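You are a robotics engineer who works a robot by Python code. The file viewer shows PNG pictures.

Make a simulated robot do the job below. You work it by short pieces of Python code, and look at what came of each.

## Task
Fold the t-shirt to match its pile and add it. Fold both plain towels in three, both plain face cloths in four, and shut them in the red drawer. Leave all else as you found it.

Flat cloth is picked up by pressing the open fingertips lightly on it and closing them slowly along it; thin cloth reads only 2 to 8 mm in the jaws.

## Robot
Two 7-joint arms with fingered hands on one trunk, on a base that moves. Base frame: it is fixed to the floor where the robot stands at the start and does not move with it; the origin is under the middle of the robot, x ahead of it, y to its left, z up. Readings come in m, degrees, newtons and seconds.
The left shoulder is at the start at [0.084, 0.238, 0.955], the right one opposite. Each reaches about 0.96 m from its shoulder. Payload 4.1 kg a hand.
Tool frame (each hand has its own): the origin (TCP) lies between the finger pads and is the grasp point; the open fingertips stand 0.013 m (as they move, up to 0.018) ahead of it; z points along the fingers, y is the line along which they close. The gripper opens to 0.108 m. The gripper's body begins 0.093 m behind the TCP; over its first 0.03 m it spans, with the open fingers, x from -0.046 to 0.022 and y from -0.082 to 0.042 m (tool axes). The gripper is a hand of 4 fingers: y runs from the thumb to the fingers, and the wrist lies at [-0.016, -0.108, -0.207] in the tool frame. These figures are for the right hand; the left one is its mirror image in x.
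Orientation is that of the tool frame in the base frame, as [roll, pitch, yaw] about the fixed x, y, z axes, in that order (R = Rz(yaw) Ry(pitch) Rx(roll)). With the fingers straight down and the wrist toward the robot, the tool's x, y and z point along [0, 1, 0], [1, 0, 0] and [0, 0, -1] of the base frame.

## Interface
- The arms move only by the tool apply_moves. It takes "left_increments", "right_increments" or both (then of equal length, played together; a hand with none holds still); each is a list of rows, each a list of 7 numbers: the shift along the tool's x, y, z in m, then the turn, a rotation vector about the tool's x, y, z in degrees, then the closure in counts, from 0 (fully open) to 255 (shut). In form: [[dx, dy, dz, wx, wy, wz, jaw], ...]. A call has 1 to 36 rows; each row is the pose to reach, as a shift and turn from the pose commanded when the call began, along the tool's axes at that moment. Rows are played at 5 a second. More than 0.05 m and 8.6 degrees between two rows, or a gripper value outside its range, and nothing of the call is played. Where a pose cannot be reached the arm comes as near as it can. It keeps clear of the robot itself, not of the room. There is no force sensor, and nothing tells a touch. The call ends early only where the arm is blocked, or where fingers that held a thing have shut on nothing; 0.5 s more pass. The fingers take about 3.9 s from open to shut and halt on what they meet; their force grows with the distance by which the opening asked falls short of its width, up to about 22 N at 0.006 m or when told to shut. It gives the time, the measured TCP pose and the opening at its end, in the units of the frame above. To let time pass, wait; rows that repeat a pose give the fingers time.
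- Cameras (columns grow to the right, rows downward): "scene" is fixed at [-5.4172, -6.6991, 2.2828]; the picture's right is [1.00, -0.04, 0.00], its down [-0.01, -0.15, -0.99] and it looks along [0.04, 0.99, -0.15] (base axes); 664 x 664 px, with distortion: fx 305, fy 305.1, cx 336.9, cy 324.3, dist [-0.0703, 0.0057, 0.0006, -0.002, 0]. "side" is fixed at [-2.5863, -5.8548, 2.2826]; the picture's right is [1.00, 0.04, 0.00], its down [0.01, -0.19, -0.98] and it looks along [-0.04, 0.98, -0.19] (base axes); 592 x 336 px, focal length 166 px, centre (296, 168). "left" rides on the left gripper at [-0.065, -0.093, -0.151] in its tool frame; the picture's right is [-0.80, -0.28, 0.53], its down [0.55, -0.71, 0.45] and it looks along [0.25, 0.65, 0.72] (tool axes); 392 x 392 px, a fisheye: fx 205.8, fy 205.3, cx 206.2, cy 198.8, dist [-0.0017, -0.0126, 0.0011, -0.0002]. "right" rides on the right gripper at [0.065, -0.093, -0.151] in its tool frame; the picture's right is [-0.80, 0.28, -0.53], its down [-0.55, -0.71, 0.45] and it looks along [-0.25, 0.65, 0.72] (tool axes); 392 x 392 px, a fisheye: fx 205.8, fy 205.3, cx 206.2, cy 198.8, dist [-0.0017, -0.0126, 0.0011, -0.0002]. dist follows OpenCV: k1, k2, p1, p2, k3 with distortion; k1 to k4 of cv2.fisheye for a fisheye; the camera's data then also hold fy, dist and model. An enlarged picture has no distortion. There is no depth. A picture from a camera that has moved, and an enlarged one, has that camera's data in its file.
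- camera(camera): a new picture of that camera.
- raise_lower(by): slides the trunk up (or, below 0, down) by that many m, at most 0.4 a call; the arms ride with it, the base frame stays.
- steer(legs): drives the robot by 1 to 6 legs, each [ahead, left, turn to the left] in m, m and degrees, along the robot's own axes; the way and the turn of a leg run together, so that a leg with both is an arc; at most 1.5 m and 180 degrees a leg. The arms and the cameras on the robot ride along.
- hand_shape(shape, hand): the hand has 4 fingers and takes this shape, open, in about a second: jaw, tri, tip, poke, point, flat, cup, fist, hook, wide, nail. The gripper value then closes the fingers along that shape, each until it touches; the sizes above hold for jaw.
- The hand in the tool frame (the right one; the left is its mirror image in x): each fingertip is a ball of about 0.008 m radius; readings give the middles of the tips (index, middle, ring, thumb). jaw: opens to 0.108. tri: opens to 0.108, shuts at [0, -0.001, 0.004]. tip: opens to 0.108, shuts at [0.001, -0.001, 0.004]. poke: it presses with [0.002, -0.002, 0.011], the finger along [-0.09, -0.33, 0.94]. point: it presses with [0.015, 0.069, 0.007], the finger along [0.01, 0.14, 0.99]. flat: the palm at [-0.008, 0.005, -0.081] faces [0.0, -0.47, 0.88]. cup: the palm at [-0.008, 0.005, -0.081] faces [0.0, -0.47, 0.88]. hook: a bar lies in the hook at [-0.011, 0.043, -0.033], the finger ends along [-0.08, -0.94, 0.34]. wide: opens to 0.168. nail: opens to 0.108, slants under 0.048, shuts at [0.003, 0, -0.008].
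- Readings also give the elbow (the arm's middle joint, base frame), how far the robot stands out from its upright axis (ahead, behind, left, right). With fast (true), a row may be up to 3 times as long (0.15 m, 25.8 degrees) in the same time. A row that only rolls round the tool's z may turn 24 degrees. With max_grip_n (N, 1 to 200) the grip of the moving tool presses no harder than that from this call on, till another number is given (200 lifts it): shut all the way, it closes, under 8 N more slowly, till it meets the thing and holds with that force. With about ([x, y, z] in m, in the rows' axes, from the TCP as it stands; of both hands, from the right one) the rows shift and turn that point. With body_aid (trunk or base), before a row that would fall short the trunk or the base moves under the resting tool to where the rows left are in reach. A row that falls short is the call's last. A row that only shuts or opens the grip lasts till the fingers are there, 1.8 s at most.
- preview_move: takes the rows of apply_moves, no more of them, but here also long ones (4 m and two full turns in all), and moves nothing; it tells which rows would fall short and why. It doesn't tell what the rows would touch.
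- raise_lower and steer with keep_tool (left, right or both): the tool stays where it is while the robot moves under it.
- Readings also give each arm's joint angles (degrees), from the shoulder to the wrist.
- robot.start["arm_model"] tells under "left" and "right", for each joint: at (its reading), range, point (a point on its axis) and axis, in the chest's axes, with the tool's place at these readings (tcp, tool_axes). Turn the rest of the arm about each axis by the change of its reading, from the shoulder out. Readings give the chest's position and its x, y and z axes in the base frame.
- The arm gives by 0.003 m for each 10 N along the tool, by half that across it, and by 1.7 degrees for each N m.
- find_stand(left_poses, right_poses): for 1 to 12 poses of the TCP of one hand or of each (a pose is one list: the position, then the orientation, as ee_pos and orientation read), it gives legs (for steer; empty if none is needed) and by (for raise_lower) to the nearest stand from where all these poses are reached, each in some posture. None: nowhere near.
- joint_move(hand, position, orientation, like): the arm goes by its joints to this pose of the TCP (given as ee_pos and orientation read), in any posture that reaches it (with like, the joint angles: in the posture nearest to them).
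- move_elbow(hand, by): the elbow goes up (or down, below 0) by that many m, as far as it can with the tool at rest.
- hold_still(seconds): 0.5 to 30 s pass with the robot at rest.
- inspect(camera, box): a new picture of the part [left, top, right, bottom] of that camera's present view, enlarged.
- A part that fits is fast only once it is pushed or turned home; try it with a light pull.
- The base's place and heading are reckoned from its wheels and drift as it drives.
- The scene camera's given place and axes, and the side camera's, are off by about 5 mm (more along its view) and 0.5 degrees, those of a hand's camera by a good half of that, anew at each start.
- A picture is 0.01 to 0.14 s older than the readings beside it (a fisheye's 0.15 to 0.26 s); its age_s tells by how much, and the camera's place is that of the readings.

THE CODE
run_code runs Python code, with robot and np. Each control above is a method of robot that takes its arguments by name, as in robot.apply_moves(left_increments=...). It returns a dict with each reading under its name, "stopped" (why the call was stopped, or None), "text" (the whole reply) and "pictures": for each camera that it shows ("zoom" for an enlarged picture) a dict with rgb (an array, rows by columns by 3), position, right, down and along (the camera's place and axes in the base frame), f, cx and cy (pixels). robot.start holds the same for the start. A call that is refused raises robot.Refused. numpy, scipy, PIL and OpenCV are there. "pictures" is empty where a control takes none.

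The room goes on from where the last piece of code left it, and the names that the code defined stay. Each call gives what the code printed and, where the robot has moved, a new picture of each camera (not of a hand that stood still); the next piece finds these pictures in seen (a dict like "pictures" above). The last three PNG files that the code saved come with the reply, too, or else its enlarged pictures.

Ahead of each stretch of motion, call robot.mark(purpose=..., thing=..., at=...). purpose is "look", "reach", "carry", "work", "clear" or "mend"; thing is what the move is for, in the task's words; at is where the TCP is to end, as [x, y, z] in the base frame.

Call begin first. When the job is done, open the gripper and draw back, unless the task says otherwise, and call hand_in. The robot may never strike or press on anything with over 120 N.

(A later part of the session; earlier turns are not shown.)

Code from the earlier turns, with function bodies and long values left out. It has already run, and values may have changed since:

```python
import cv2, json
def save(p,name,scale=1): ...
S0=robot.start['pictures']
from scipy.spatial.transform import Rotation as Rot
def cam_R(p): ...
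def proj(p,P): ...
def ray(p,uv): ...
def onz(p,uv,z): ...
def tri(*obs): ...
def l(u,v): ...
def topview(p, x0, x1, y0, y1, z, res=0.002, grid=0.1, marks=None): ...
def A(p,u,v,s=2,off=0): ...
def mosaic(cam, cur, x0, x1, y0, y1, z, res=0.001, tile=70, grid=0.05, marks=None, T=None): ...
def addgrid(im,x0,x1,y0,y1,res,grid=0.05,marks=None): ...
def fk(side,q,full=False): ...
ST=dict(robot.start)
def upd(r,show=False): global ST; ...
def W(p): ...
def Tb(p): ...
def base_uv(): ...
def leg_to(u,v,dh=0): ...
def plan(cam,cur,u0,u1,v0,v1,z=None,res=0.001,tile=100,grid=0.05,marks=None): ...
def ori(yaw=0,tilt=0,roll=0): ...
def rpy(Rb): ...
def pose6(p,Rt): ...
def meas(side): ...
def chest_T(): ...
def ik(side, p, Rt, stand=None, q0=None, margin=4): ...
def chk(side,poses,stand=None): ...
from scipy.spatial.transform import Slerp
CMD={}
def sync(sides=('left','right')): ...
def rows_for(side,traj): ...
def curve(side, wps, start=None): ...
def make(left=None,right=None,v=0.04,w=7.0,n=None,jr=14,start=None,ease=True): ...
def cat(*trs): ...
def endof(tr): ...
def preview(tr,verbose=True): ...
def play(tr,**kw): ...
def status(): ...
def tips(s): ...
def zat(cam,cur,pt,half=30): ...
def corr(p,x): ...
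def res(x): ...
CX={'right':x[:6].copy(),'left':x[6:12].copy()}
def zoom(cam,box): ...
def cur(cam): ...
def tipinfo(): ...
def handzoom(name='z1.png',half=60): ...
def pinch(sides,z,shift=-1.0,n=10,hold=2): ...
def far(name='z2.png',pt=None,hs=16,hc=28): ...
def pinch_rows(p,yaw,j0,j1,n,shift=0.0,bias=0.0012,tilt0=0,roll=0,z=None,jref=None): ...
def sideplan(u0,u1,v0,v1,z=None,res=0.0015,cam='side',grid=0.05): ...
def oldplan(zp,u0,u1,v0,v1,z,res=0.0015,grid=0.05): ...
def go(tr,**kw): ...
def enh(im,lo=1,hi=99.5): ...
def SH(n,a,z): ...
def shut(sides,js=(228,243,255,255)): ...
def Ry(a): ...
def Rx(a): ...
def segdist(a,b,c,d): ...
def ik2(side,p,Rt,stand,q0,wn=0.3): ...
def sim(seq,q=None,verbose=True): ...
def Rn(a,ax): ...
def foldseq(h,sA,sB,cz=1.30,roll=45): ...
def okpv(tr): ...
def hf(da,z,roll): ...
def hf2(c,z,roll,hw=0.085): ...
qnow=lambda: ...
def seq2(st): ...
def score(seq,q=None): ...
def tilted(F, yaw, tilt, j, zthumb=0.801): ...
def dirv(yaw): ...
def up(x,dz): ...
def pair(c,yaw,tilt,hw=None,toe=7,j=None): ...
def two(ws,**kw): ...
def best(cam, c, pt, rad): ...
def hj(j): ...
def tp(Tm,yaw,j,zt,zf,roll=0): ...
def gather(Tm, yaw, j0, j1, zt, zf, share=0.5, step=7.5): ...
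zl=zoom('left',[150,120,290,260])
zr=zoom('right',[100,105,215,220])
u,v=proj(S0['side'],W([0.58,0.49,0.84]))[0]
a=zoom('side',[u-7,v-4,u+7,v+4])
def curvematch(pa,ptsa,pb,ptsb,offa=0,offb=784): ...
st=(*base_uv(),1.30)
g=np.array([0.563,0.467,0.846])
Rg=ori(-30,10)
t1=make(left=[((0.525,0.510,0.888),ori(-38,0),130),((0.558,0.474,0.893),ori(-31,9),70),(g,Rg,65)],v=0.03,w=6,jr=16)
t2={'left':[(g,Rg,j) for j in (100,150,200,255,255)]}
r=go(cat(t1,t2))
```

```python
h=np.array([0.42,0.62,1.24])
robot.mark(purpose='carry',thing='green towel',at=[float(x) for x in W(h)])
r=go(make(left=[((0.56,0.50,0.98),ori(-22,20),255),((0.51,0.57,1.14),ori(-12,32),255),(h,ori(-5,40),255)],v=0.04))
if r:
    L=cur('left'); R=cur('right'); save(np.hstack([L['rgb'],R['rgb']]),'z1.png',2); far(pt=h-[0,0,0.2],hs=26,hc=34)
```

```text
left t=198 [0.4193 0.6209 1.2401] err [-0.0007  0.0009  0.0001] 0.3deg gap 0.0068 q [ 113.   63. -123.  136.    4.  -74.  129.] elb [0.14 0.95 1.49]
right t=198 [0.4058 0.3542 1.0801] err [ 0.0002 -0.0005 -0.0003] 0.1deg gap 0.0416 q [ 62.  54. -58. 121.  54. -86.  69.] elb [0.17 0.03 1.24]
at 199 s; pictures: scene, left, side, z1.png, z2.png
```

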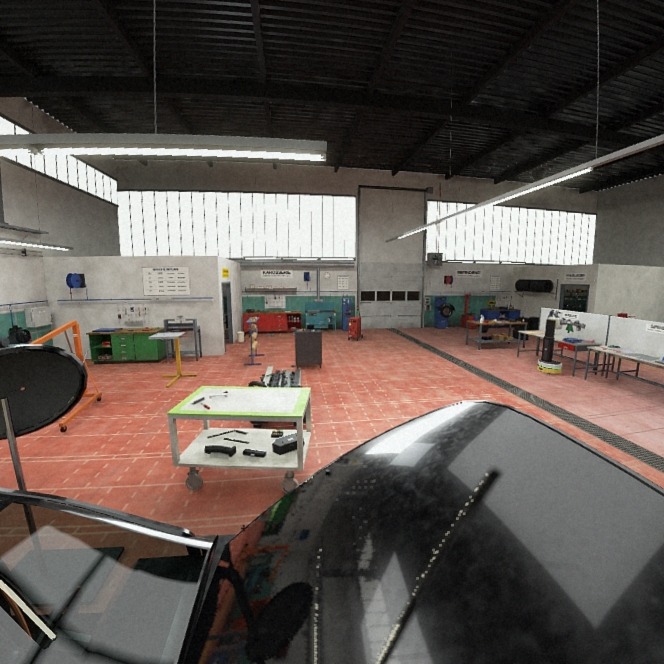

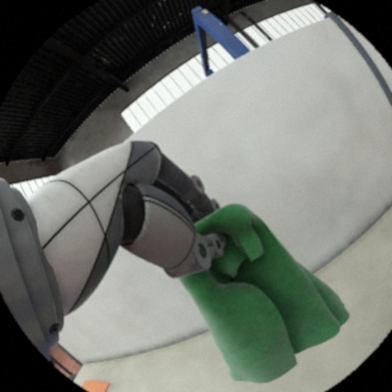

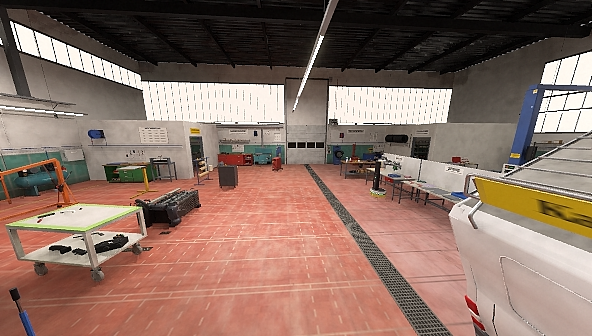

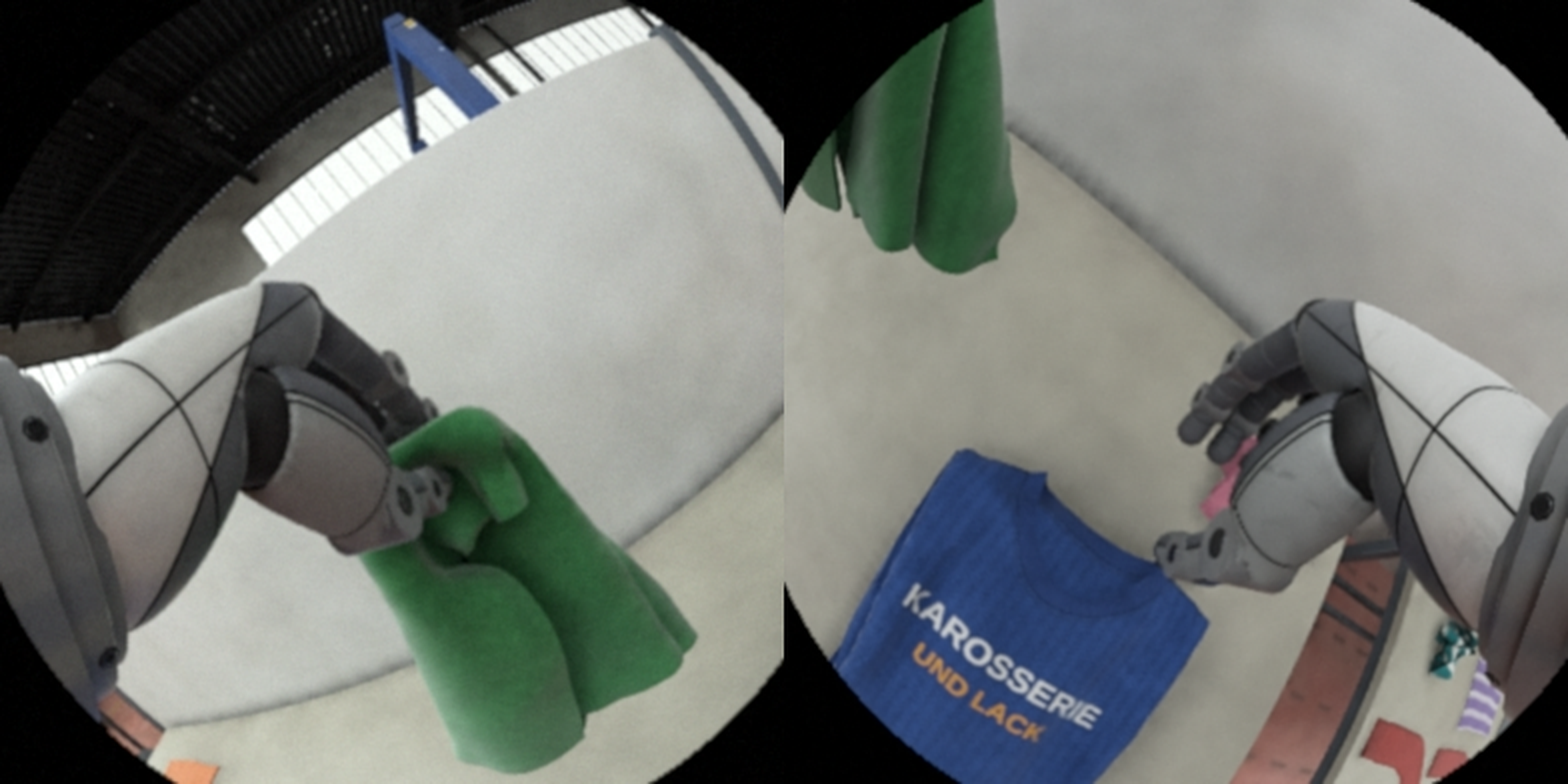

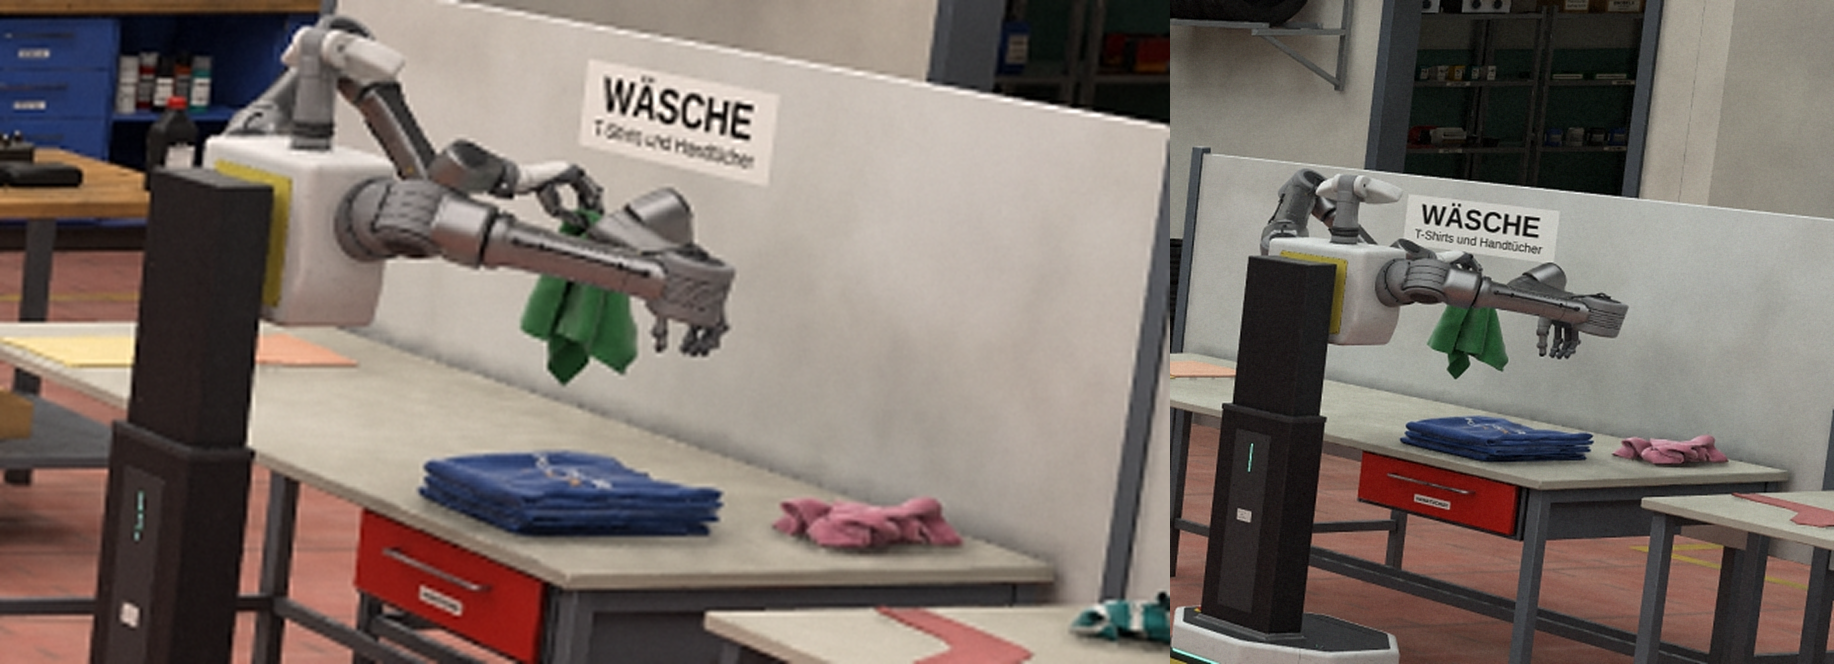

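```python
robot.mark(purpose='carry',thing='green towel',at=[float(x) for x in W([0.34,0.97,1.24])])
r=upd(robot.steer(legs=[leg_to(-0.30,0.85)])); sync(); print(r['stopped'],base_uv()); status()
L=cur('left'); R=cur('right'); hl=meas('left')[0]
a,b=far(pt=hl-[0,0,0.17],hs=13,hc=18)
zl=zoom('left',[180,190,360,370]); zr=zoom('right',[0,0,150,150])
save(np.hstack([zl['rgb'],zr['rgb']]),'z1.png',2)
```

```text
None (np.float64(-0.3043734689840676), np.float64(0.8409639952926671), np.float64(0.2999999999999998))
left t=202 [0.3347 0.9599 1.2396] err [0. 0. 0.] 0.0deg gap 0.0065 q [ 112.   62. -123.  136.    4.  -75.  129.] elb [0.06 1.29 1.49]
right t=202 [0.3197 0.6929 1.0802] err [0. 0. 0.] 0.0deg gap 0.0416 q [ 62.  54. -58. 121.  54. -86.  69.] elb [0.08 0.37 1.24]
at 203 s; pictures: scene, right, left, side, z2.png, z1.png
```

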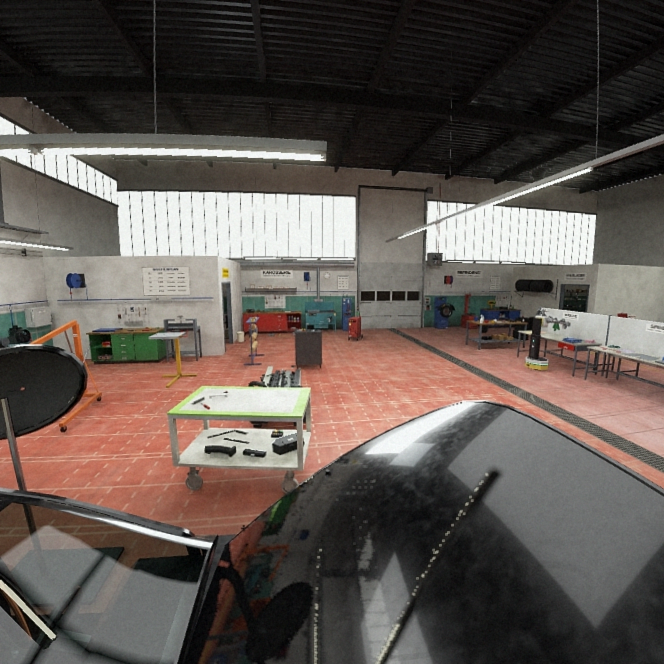

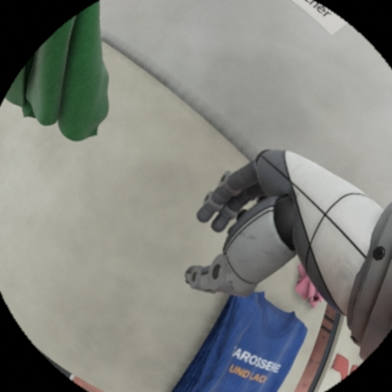

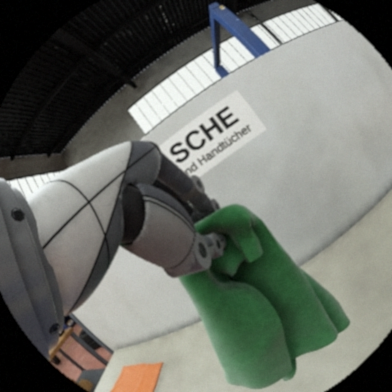

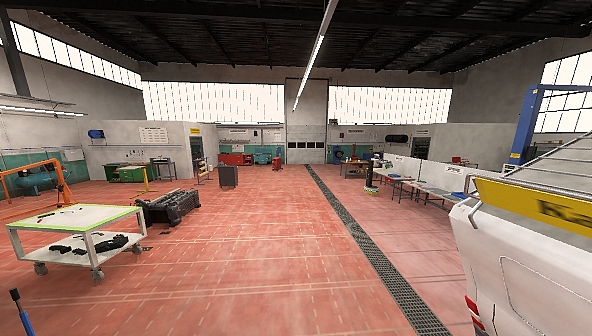

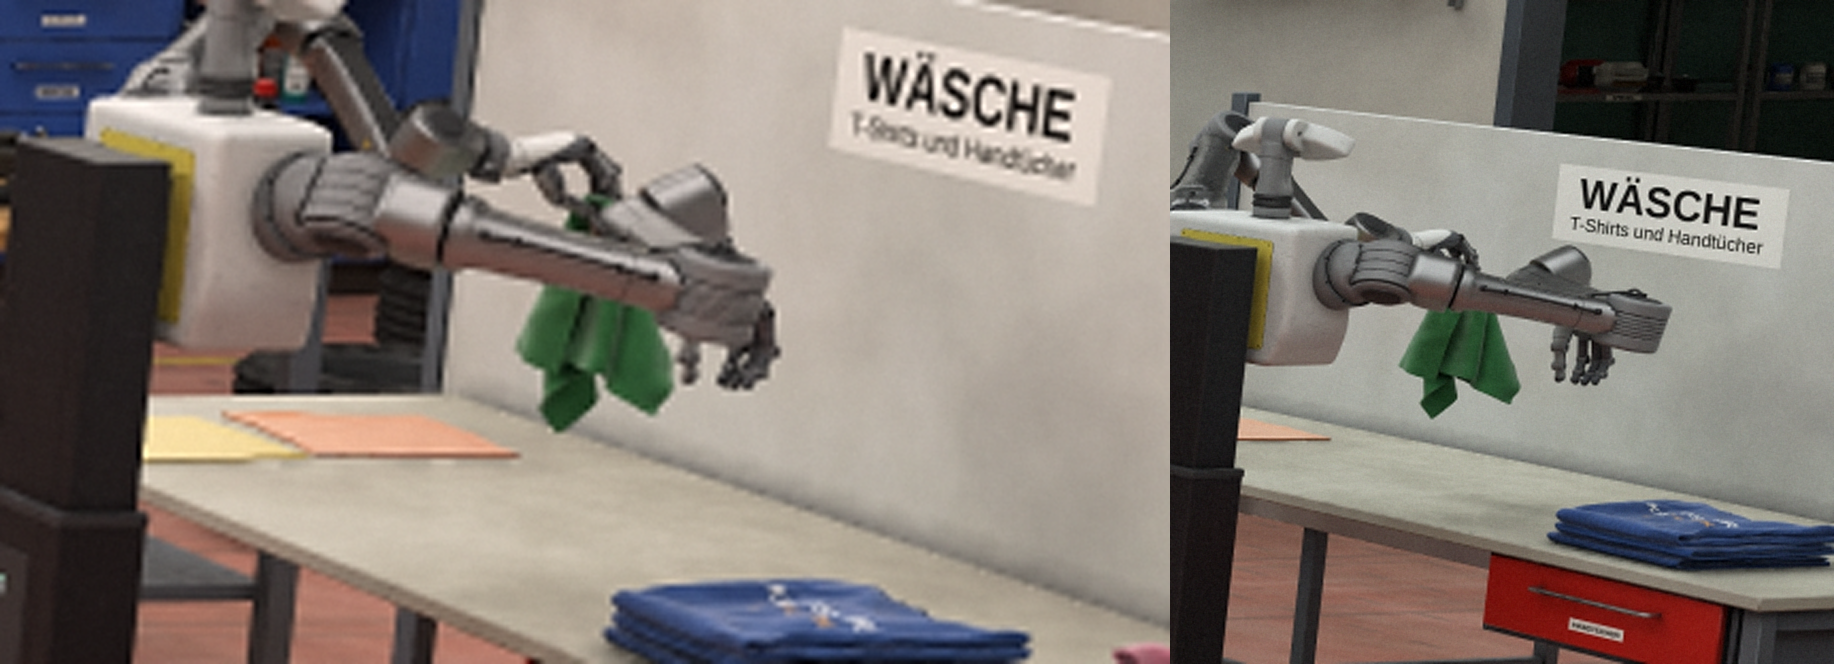

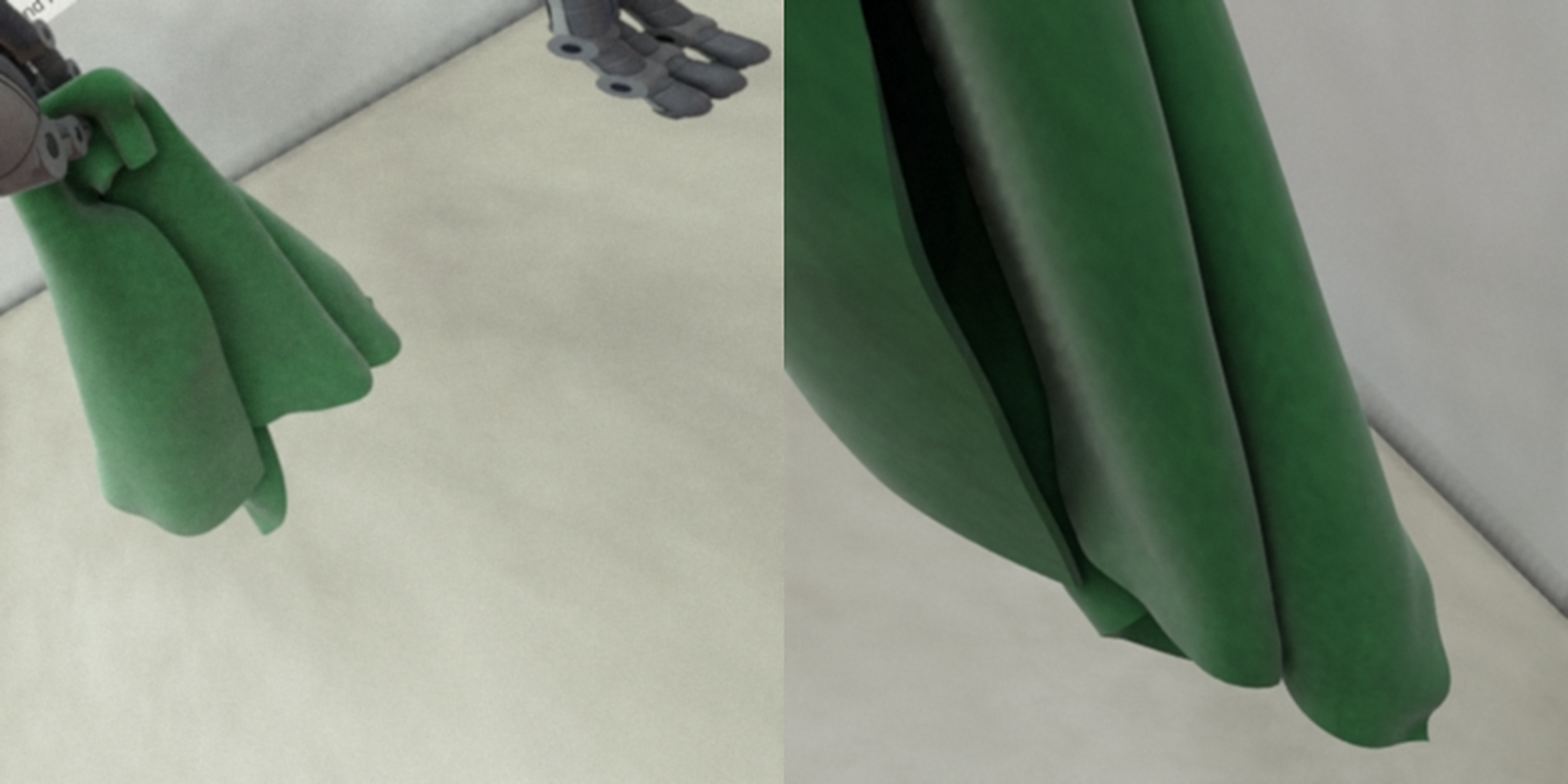

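```python
L=cur('left'); R=cur('right')
u,v=proj(S0['side'],W(hl-[0,0,0.17]))[0]; zs=zoom('side',[u-9,v-5.1,u+9,v+5.1])
u,v=proj(S0['scene'],W(hl-[0,0,0.17]))[0]; zc=zoom('scene',[u-11,v-11,u+11,v+11])
save(np.hstack([cv2.resize(zs['rgb'],(1170,664),interpolation=cv2.INTER_CUBIC),zc['rgb']]),'z2.png')
zl=zoom('left',[210,260,340,390]); zr=zoom('right',[0,40,120,160])
save(np.hstack([zl['rgb'],zr['rgb']]),'z1.png',2)
print(CX.keys(), proj(zs,W(hl))*1170/592, proj(zc,W(hl)), zs['f'], zc['f'])
```

```text
dict_keys(['right', 'left']) [[617.9523 217.6733]] [[351.5268 254.2083]] 2648.8 3875.9
at 206 s; pictures: z2.png, z1.png
```

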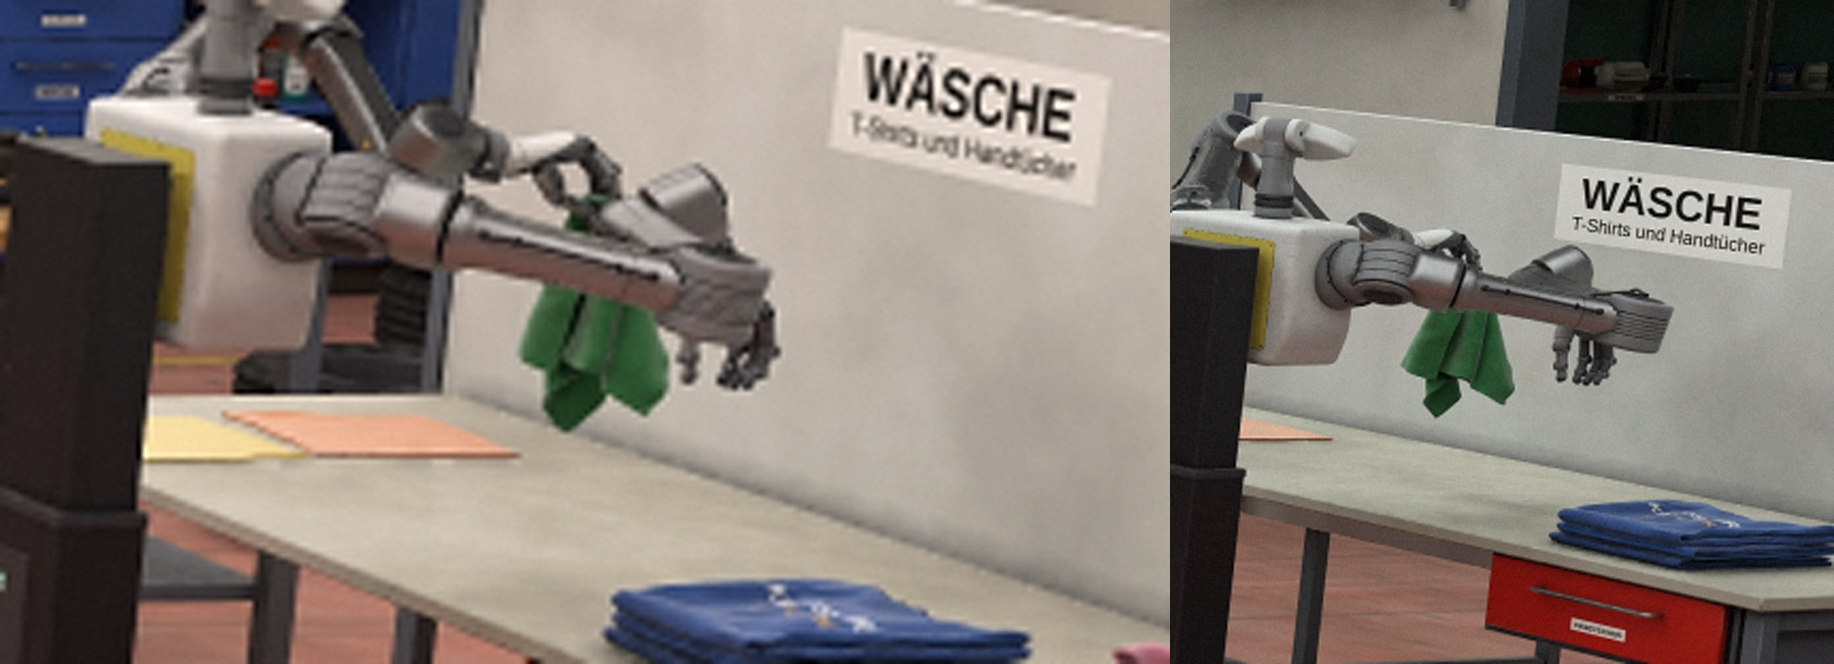

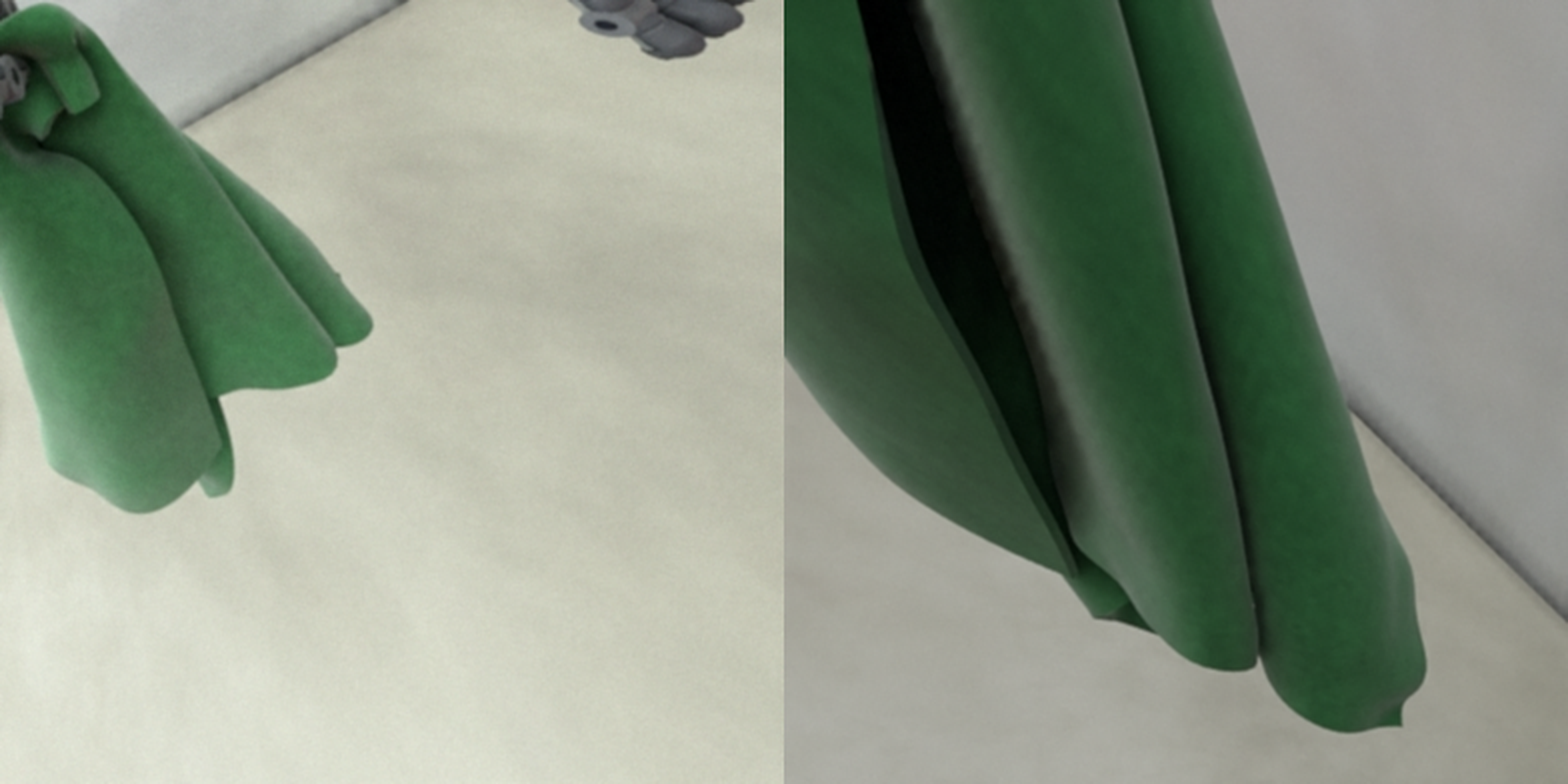

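```python
def fixcam(p,Ptrue,uv):
    # rotation (base frame) that makes the ray through uv pass through Ptrue
    o,d=ray(p,uv); t=W(Ptrue)-o; t/=np.linalg.norm(t); ax=np.cross(d,t); return Rot.from_rotvec(ax).as_matrix()
def rotcam(p,M):
    q=dict(p)
    for k in ('right','down','along'): q[k]=M@np.array(p[k])
    return q
SS=1170/592
FX={'side':fixcam(zs,hl,(585/SS,213/SS)),'scene':fixcam(zc,hl,(292,258))}
def S_(p,u,v): return (rotcam(p,FX['side']),(u/SS,v/SS))
def C_(p,u,v): return (rotcam(p,FX['scene']),(u-1170,v))
def T3(*obs):
    X,e=tri(*obs); return Tb(X).round(3),e
print('K2',T3(S_(zs,647,416),C_(zc,1504,405),A(zr,1402,725,off=784)))
print('K1',T3(S_(zs,567,432),C_(zc,1436,418),A(zl,213,496)))
print('K1 far only',T3(S_(zs,567,432),C_(zc,1436,418)))
print('K3',T3(A(zl,221,445),A(zr,1075,575,off=784)))
print('K3s',T3(S_(zs,558,372),A(zr,1075,575,off=784)))
save(enh(zs['rgb'][60:260,220:380]) if True else None,'z1.png',5); save(enh(zc['rgb'][230:440,200:380]),'z2.png',5)
```

```text
K2 (array([0.396, 0.891, 0.967]), [0.0221, 0.0208, 0.0069])
K1 (array([0.36 , 1.014, 0.92 ]), [0.0289, 0.0217, 0.0225])
K1 far only (array([0.406, 1.053, 0.913]), [0.022, 0.022])
K3 (array([0.307, 0.982, 1.028]), [0.0044, 0.0044])
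K3s (array([0.315, 0.966, 1.037]), [0.0095, 0.0095])
at 206 s; pictures: z1.png, z2.png
```

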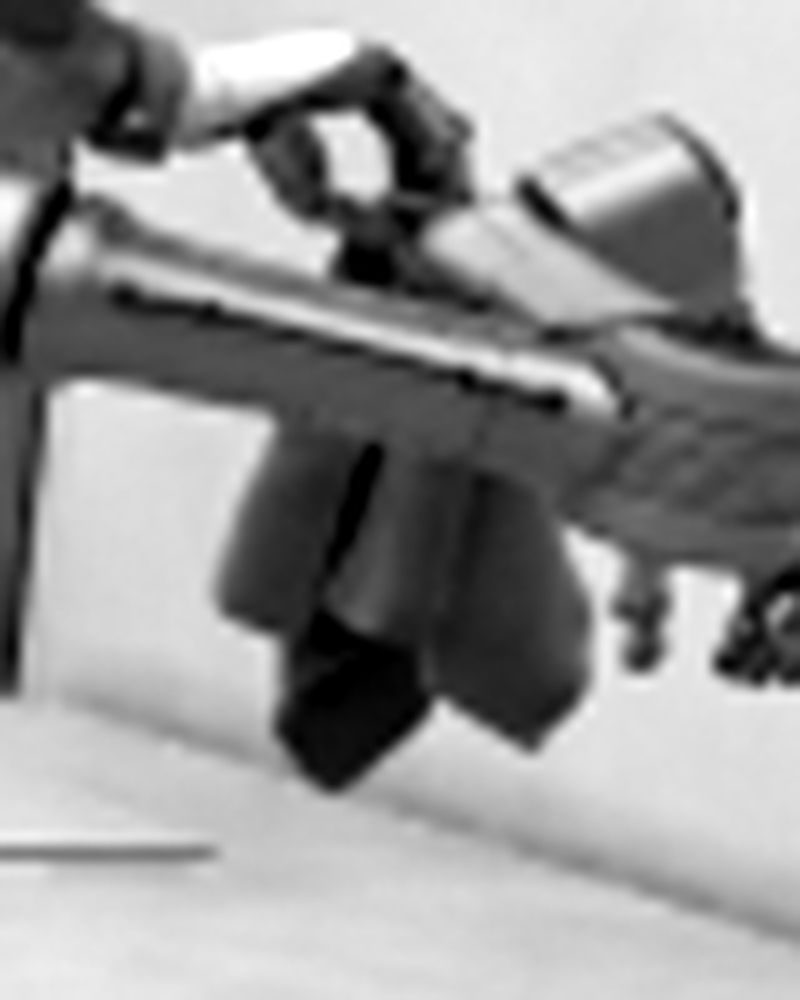

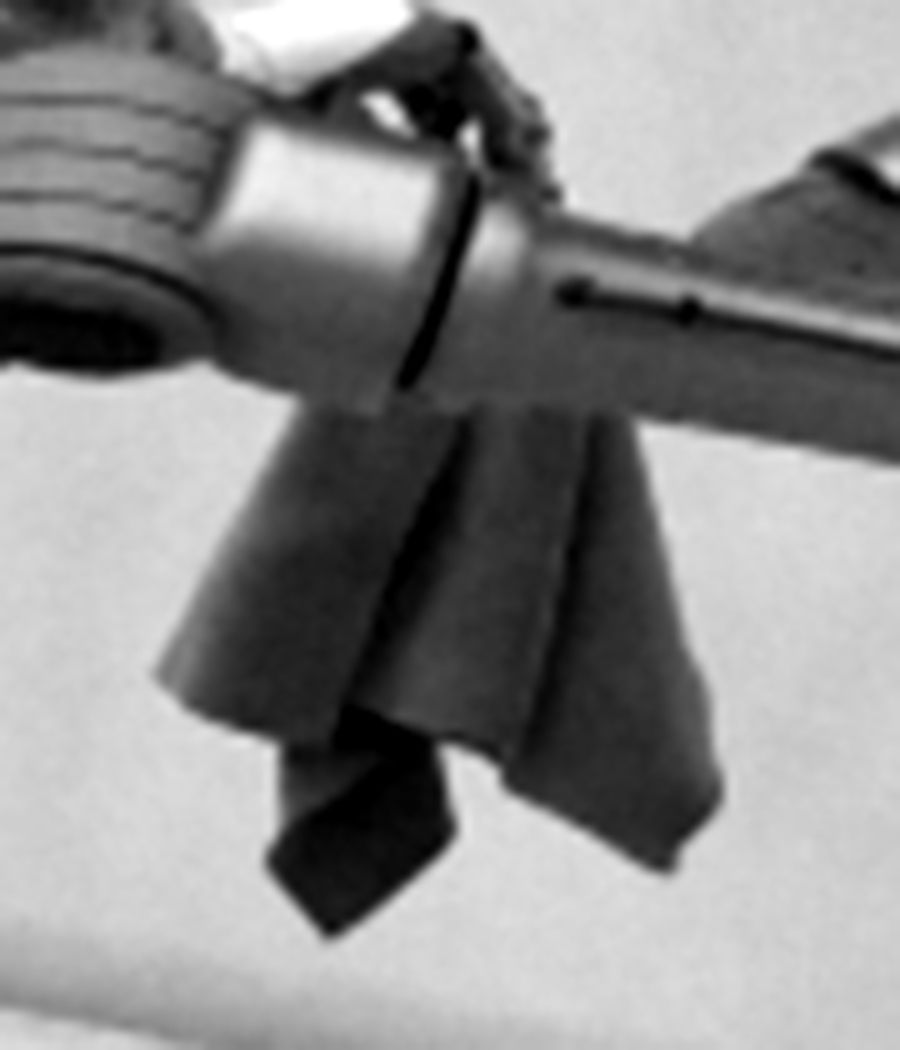

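```python
th=tips('right')[3]-[0,0,0.006]
FX={'side':fixcam(zs,th,(688/SS,383/SS)),'scene':fixcam(zc,th,(1562-1170,380))}
print('K2',T3(S_(zs,647,416),C_(zc,1503.5,405),A(zr,1402,725,off=784)))
print('K1',T3(S_(zs,567,432),C_(zc,1436,418),A(zl,213,496)), T3(S_(zs,567,432),C_(zc,1436,418)))
print('K1 left kink',T3(S_(zs,(220+275/5)*SS,(60+725/5)*SS),C_(zc,1170+200+266/5,230+860/5)),T3(C_(zc,1170+200+266/5,230+860/5),A(zl,213,496)),T3(C_(zc,1170+200+266/5,230+860/5),A(zr,1097,615,off=784)))
print('K1 right kink',T3(S_(zs,(220+435/5)*SS,(60+700/5)*SS),C_(zc,1170+200+457/5,230+828/5)))
print('K2 left',T3(S_(zs,(220+435/5)*SS,(60+695/5)*SS),C_(zc,1170+200+500/5,230+780/5)),'right',T3(S_(zs,(220+590/5)*SS,(60+680/5)*SS),C_(zc,1170+200+723/5,230+795/5)))
def sg(side,az,el=0,spin=0):
    a,e=np.radians([az,el]); z=np.array([np.cos(e)*np.cos(a),np.cos(e)*np.sin(a),np.sin(e)])
    y=np.array([np.sin(a),-np.cos(a),0])*(1 if side=='right' else -1)
    return np.c_[np.cross(y,z),y,z]@Rot.from_euler('z',spin,degrees=True).as_matrix()
st=(*base_uv(),1.30)
for az,el in [(60,10),(75,10),(90,10),(90,25),(110,10)]:
    print(az,el); sim([(st,None,((0.33,0.76,1.02),Slerp([0,1],Rot.from_matrix([CMD['right'][1],sg('right',az,el)]))(0.5).as_matrix())),(st,None,((0.35,0.83,0.98),sg('right',az,el))),(st,None,((0.35,0.95,1.0),sg('right',az,el)))],q=qnow())
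```

```text
K2 (array([0.375, 0.883, 0.992]), [0.002, 0.0031, 0.0027])
K1 (array([0.342, 1.01 , 0.944]), [0.0112, 0.0049, 0.015]) (array([0.366, 1.029, 0.941]), [0.0027, 0.0027])
K1 left kink (array([0.33 , 1.027, 0.977]), [0.0035, 0.0035]) (array([0.313, 1.008, 0.977]), [0.0004, 0.0004]) (array([0.319, 1.016, 0.976]), [0.0009, 0.0009])
K1 right kink (array([0.406, 1.016, 0.991]), [0.0038, 0.0038])
K2 left (array([0.366, 0.957, 1.013]), [0.0041, 0.0041]) right (array([0.412, 0.903, 1.023]), [0.0037, 0.0037])
60 10
 R e0.000 [ 22  36 -36 120  21 -52  84] elb[-0.05  0.4   1.01]
 R e0.000 [  3  -5 -20  97  22  -4  71] elb[-0.18  0.64  0.92]
 R e0.004 [  5 -19 -22  87   1   0  79] elb[-0.17  0.74  0.94]
75 10
 R e0.000 [ 27  41 -37 118  36 -48  79] elb[-0.03  0.38  1.05]
 R e0.000 [ 12  17 -33  97  45   1  72] elb[-0.11  0.51  0.94]
 R e0.000 [ 13  -3 -29  92  35  -7  65] elb[-0.12  0.64  0.93]
90 10
 R e0.000 [ 32  46 -40 115  53 -45  71] elb[-0.01  0.36  1.08]
 R e0.000 [ 31  35 -61  90  52  21  90] elb[-0.01  0.42  1.03]
 R e0.000 [ 29  18 -50  88  49   7  80] elb[-0.02  0.53  0.98]
90 25
 R e0.000 [ 29  45 -37 113  59 -39  67] elb[-0.03  0.36  1.07]
 R e0.000 [ 33  31 -67  80  53  41  98] elb[0.   0.45 1.02]
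 R e0.000 [ 35  18 -64  78  59  32  86] elb[0.02 0.53 1.01]
110 10
 R e0.000 [ 38  47 -39 108  74 -49  54] elb[0.02 0.36 1.11]
 R e0.000 [ 27  13  -8  73 112 -60  10] elb[-0.02  0.54  0.98]
 R e0.000 [ 31   5 -15  73 106 -49  13] elb[-0.    0.6   0.98]
at 206 s; pictures: none, as the robot has not moved
```

```python
K1=np.array([0.36,1.023,0.942]); 
h2=np.array([0.27,0.92,1.29]); dy=-78
k=h2+Rot.from_euler('z',dy,degrees=True).apply(K1-hl); print(k)
for az,el in [(102,0),(102,-10),(102,10)]:
    Rr=sg('right',az,el); pre=k+[0,0,0.0]-Rr[:,2]*0.10
    mid=Slerp([0,1],Rot.from_matrix([CMD['right'][1],Rr]))(0.5).as_matrix()
    print(az,el); sim([(st,((0.30,0.94,1.265),ori(-44,40)),((0.35,0.73,1.03),mid)),(st,(h2,ori(-5+dy,40)),(pre,Rr)),(st,(h2,ori(-5+dy,40)),(k+[0,0,0.02],Rr))],q=qnow())
```

```text
[0.337  0.9084 0.9924]
102 0
 L e0.000 [ 89  80 -96 126 -18 -18 116] elb[-0.01  1.39  1.41] R e0.000 [ 39  50 -40 109  69 -49  57] elb[0.02 0.35 1.13] d=0.39
 L e0.000 [ 79  74 -80 107  -2  34  91] elb[0.02 1.38 1.37] R e0.000 [ 26  27 -23  87 112 -39  17] elb[-0.02  0.46  1.  ] d=0.43
 L e0.000 [ 80  74 -81 107  -1  33  90] elb[0.02 1.38 1.37] R e0.000 [ 28  21 -32  94  94 -28  33] elb[-0.02  0.5   0.99] d=0.36
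102 -10
 L e0.000 [ 89  80 -96 126 -18 -18 116] elb[-0.01  1.39  1.41] R e0.000 [ 41  51 -43 110  65 -51  60] elb[0.02 0.35 1.14] d=0.38
 L e0.000 [ 79  74 -80 107  -2  34  91] elb[0.02 1.38 1.37] R e0.000 [ 31  36 -35  95 102 -29  30] elb[-0.    0.41  1.05] d=0.40
 L e0.000 [ 80  74 -81 107  -1  33  90] elb[0.02 1.38 1.37] R e0.000 [ 32  27 -41  99  76 -24  51] elb[0.01 0.47 1.02] d=0.35
102 10
 L e0.000 [ 89  80 -96 126 -18 -18 116] elb[-0.01  1.39  1.41] R e0.000 [ 37  49 -37 108  74 -47  54] elb[0.01 0.35 1.12] d=0.39
 L e0.000 [ 79  74 -80 107  -2  34  91] elb[0.02 1.38 1.37] R e0.000 [ 24  18 -14  77 118 -48   8] elb[-0.03  0.5   0.98] d=0.45
 L e0.000 [ 80  74 -81 107  -1  33  90] elb[0.02 1.38 1.37] R e0.000 [ 24  14 -22  88 106 -35  20] elb[-0.03  0.54  0.97] d=0.38
at 206 s; pictures: none, as the robot has not moved
```

```python
Rr=sg('right',100,-8); pre=k+[0,0,0.012]-Rr[:,2]*0.105
mid=Slerp([0,1],Rot.from_matrix([CMD['right'][1],Rr]))(0.5).as_matrix()
sim([(st,((0.31,0.94,1.265),ori(-44,28)),((0.35,0.725,1.04),mid)),(st,(h2+[0.01,0,0],ori(-83,15)),(pre,Rr))],q=qnow())
robot.mark(purpose='reach',thing='green towel',at=[float(x) for x in W(k+[0,0,0.02])])
tr=make(left=[((0.31,0.94,1.265),ori(-44,28),255),(h2+[0.01,0,0],ori(-83,15),255)],right=[((0.35,0.725,1.04),mid,120),(pre,Rr,100)],w=6)
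r=go(tr)
```

```text
L e0.000 [ 112   77 -117  125    6  -14  104] elb[-0.    1.35  1.49] R e0.000 [ 41  52 -42 111  65 -51  61] elb[0.02 0.35 1.14] d=0.37
 L e0.000 [ 120   67 -122  101   -1   40   99] elb[0.03 1.3  1.53] R e0.000 [ 30  37 -34  98 100 -27  34] elb[-0.01  0.41  1.04] d=0.40
left t=210 [0.2797 0.9197 1.2905] err [-0.0003 -0.0003  0.0005] 0.2deg gap 0.0062 q [ 120.   67. -122.  101.   -2.   39.  100.] elb [0.02 1.3  1.53]
right t=210 [0.355  0.8055 1.0187] err [-0.     -0.0004 -0.0003] 0.3deg gap 0.065 q [ 30.  36. -33.  98. 100. -28.  34.] elb [-0.02  0.41  1.04]
at 210 s; pictures: scene, right, left, side
```

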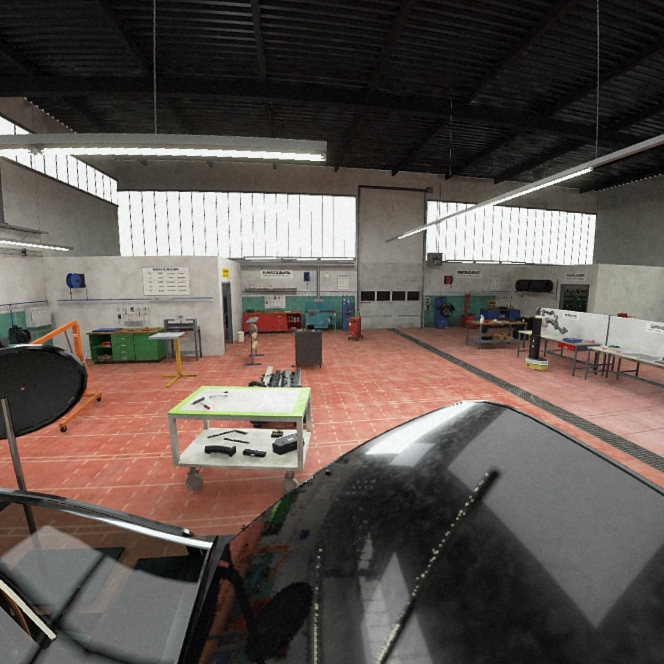

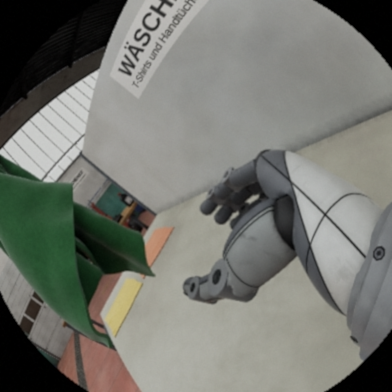

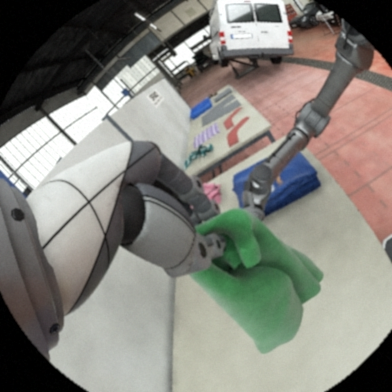

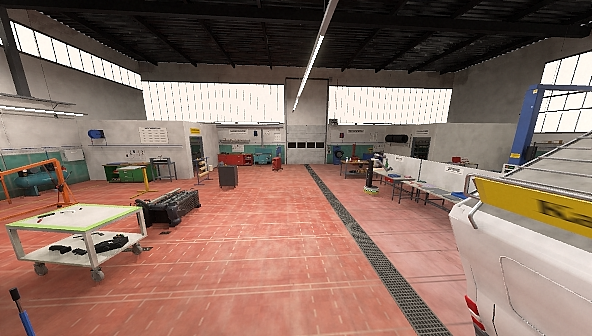

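```python
def farz(pt,name='z2.png',k=2):
    # fixed cameras, cropped round pt and enlarged; returns camera data for the pixels of the saved picture
    out=[];cams=[]
    for cam,hw in (('side',0.26),('scene',0.26)):
        c0=rotcam(S0[cam],FX[cam]); u,v=proj(c0,W(pt))[0]
        z=rotcam(zoom(cam,[u-10,v-(6 if cam=='side' else 10),u+10,v+(6 if cam=='side' else 10)]),FX[cam])
        d=np.linalg.norm(W(pt)-z['position']); s=400/(hw/d*z['f']); uu,vv=proj(z,W(pt))[0]
        M=np.array([[s,0,400-s*uu],[0,s,400-s*vv]])
        out.append(cv2.warpAffine(z['rgb'],M,(800,800),flags=cv2.INTER_CUBIC))
        q=dict(z); q['f']=z['f']*s; q['fy']=z.get('fy',z['f'])*s; q['cx']=z['cx']*s+M[0,2]+(800 if cam=='scene' else 0); q['cy']=z['cy']*s+M[1,2]; q.pop('model',None); cams.append(q)
    im=np.hstack(out); im=(255*(im/255.)**0.7).astype(np.uint8); save(im,name); return cams
def bright(im,g=0.6): return (255*(im/255.)**g).astype(np.uint8)
R=cur('right'); L=cur('left')
zr=zoom('right',[50,170,230,350]); save(np.hstack([bright(R['rgb']),bright(zr['rgb'])]),'z1.png',2)
cs,cc=farz((0.31,0.88,1.08))
for c in (cs,cc): print(proj(c,W(tips('right'))).round(), proj(c,W(meas('left')[0])).round())
```

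```text
[[599. 511.]
 [599. 546.]
 [605. 577.]
 [483. 541.]] [[345.  24.]]
[[1437.  518.]
 [1438.  556.]
 [1448.  590.]
 [1331.  551.]] [[1128.  -12.]]
at 211 s; pictures: z1.png, z2.png
```

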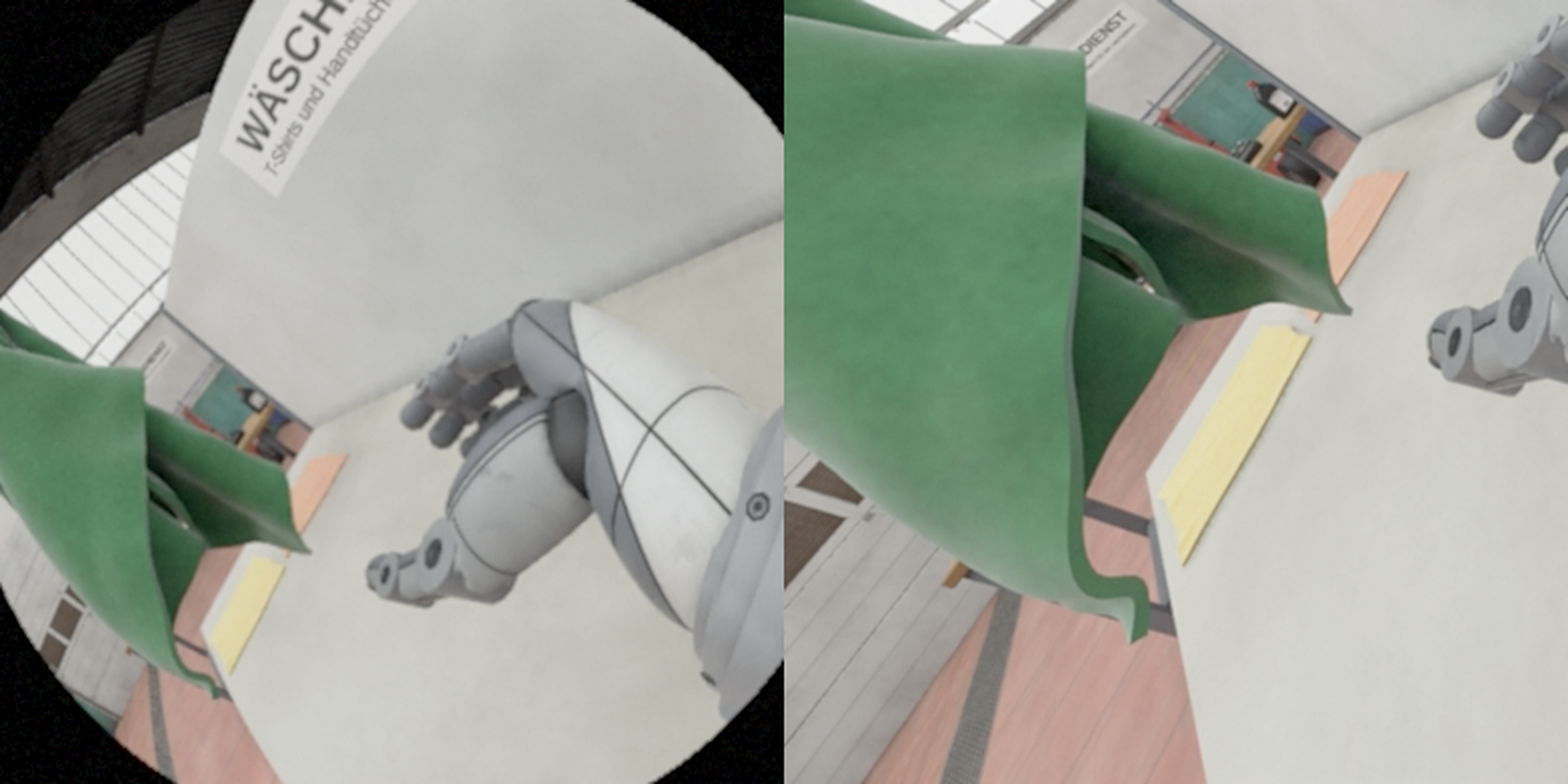

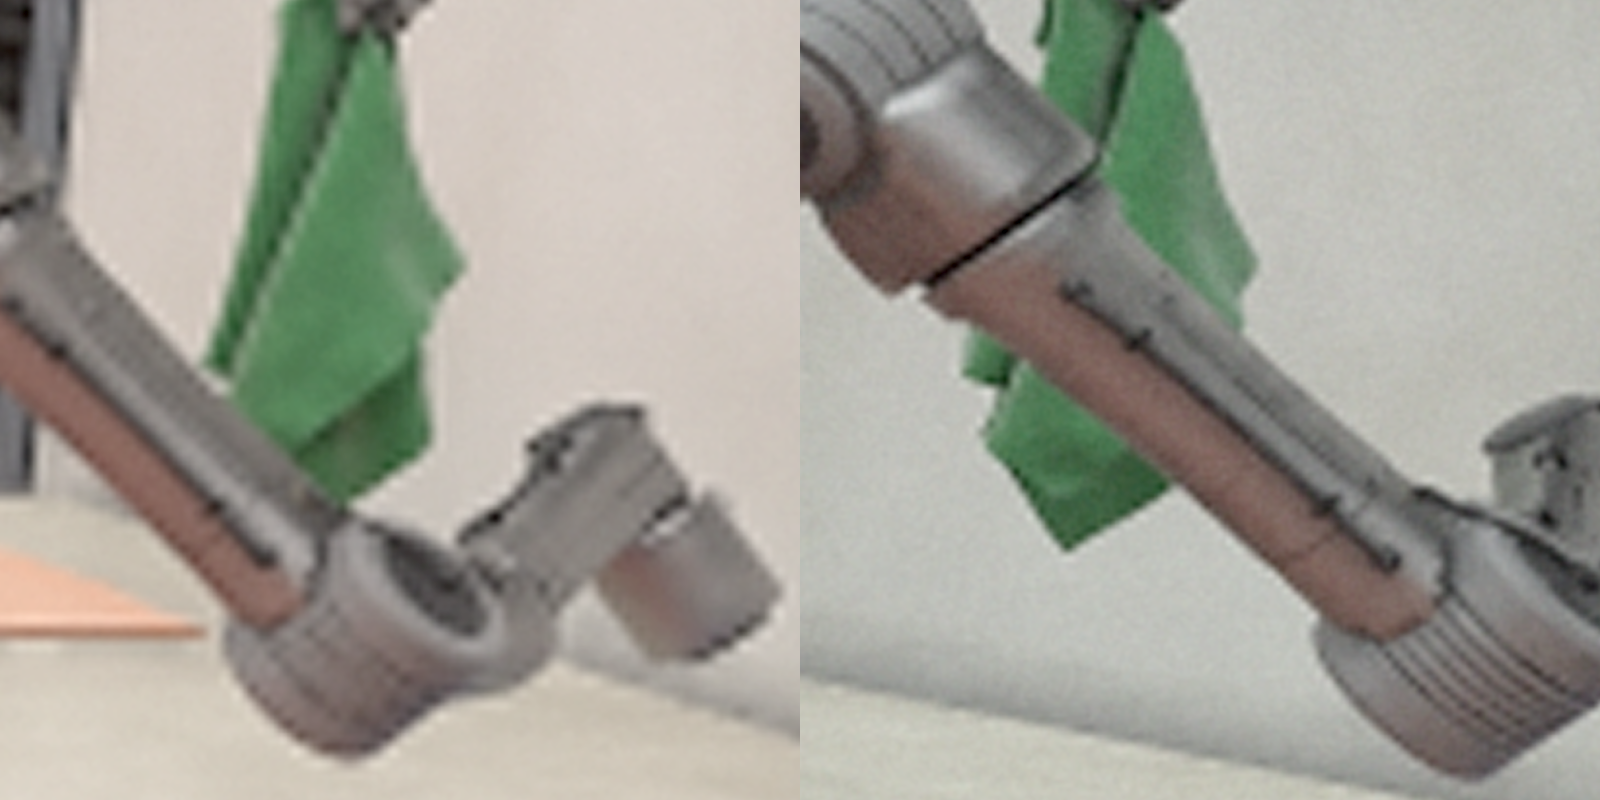

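```python
a1=T3(A(zr,1350,312,off=784),(cc,(1066,552))); a2=T3(A(zr,1320,195,off=784),(cs,(428,452))); print(a1,a2)
print('K2',T3(A(zr,1132,640,off=784),(cc,(990,447))))
for d in np.arange(0.24,0.42,0.03):
    o,dd=ray(*A(zr,1190,320,off=784)); X=o+dd*d; print(round(d,2),Tb(X).round(3),np.linalg.norm(Tb(X)-a1[0]).round(3),proj(cc,X).round(),proj(cs,X).round())
print(Tb(zr['position']))
```

```text
(array([0.324, 0.962, 0.987]), [0.0003, 0.0003]) (array([0.361, 0.928, 1.043]), [0.0026, 0.0026])
K2 (array([0.203, 0.888, 1.042]), [0.0146, 0.0146])
0.24 [0.287 0.886 1.07 ] 0.118 [[1147.  418.]] [[352. 416.]]
0.27 [0.286 0.916 1.065] 0.098 [[1095.  418.]] [[319. 415.]]
0.3 [0.286 0.946 1.061] 0.085 [[1043.  418.]] [[286. 413.]]
0.33 [0.285 0.975 1.056] 0.08 [[992. 418.]] [[253. 411.]]
0.36 [0.285 1.005 1.051] 0.087 [[941. 418.]] [[221. 410.]]
0.39 [0.284 1.035 1.047] 0.102 [[891. 418.]] [[189. 408.]]
[0.2904 0.6492 1.1067]
at 211 s; pictures: none, as the robot has not moved
```

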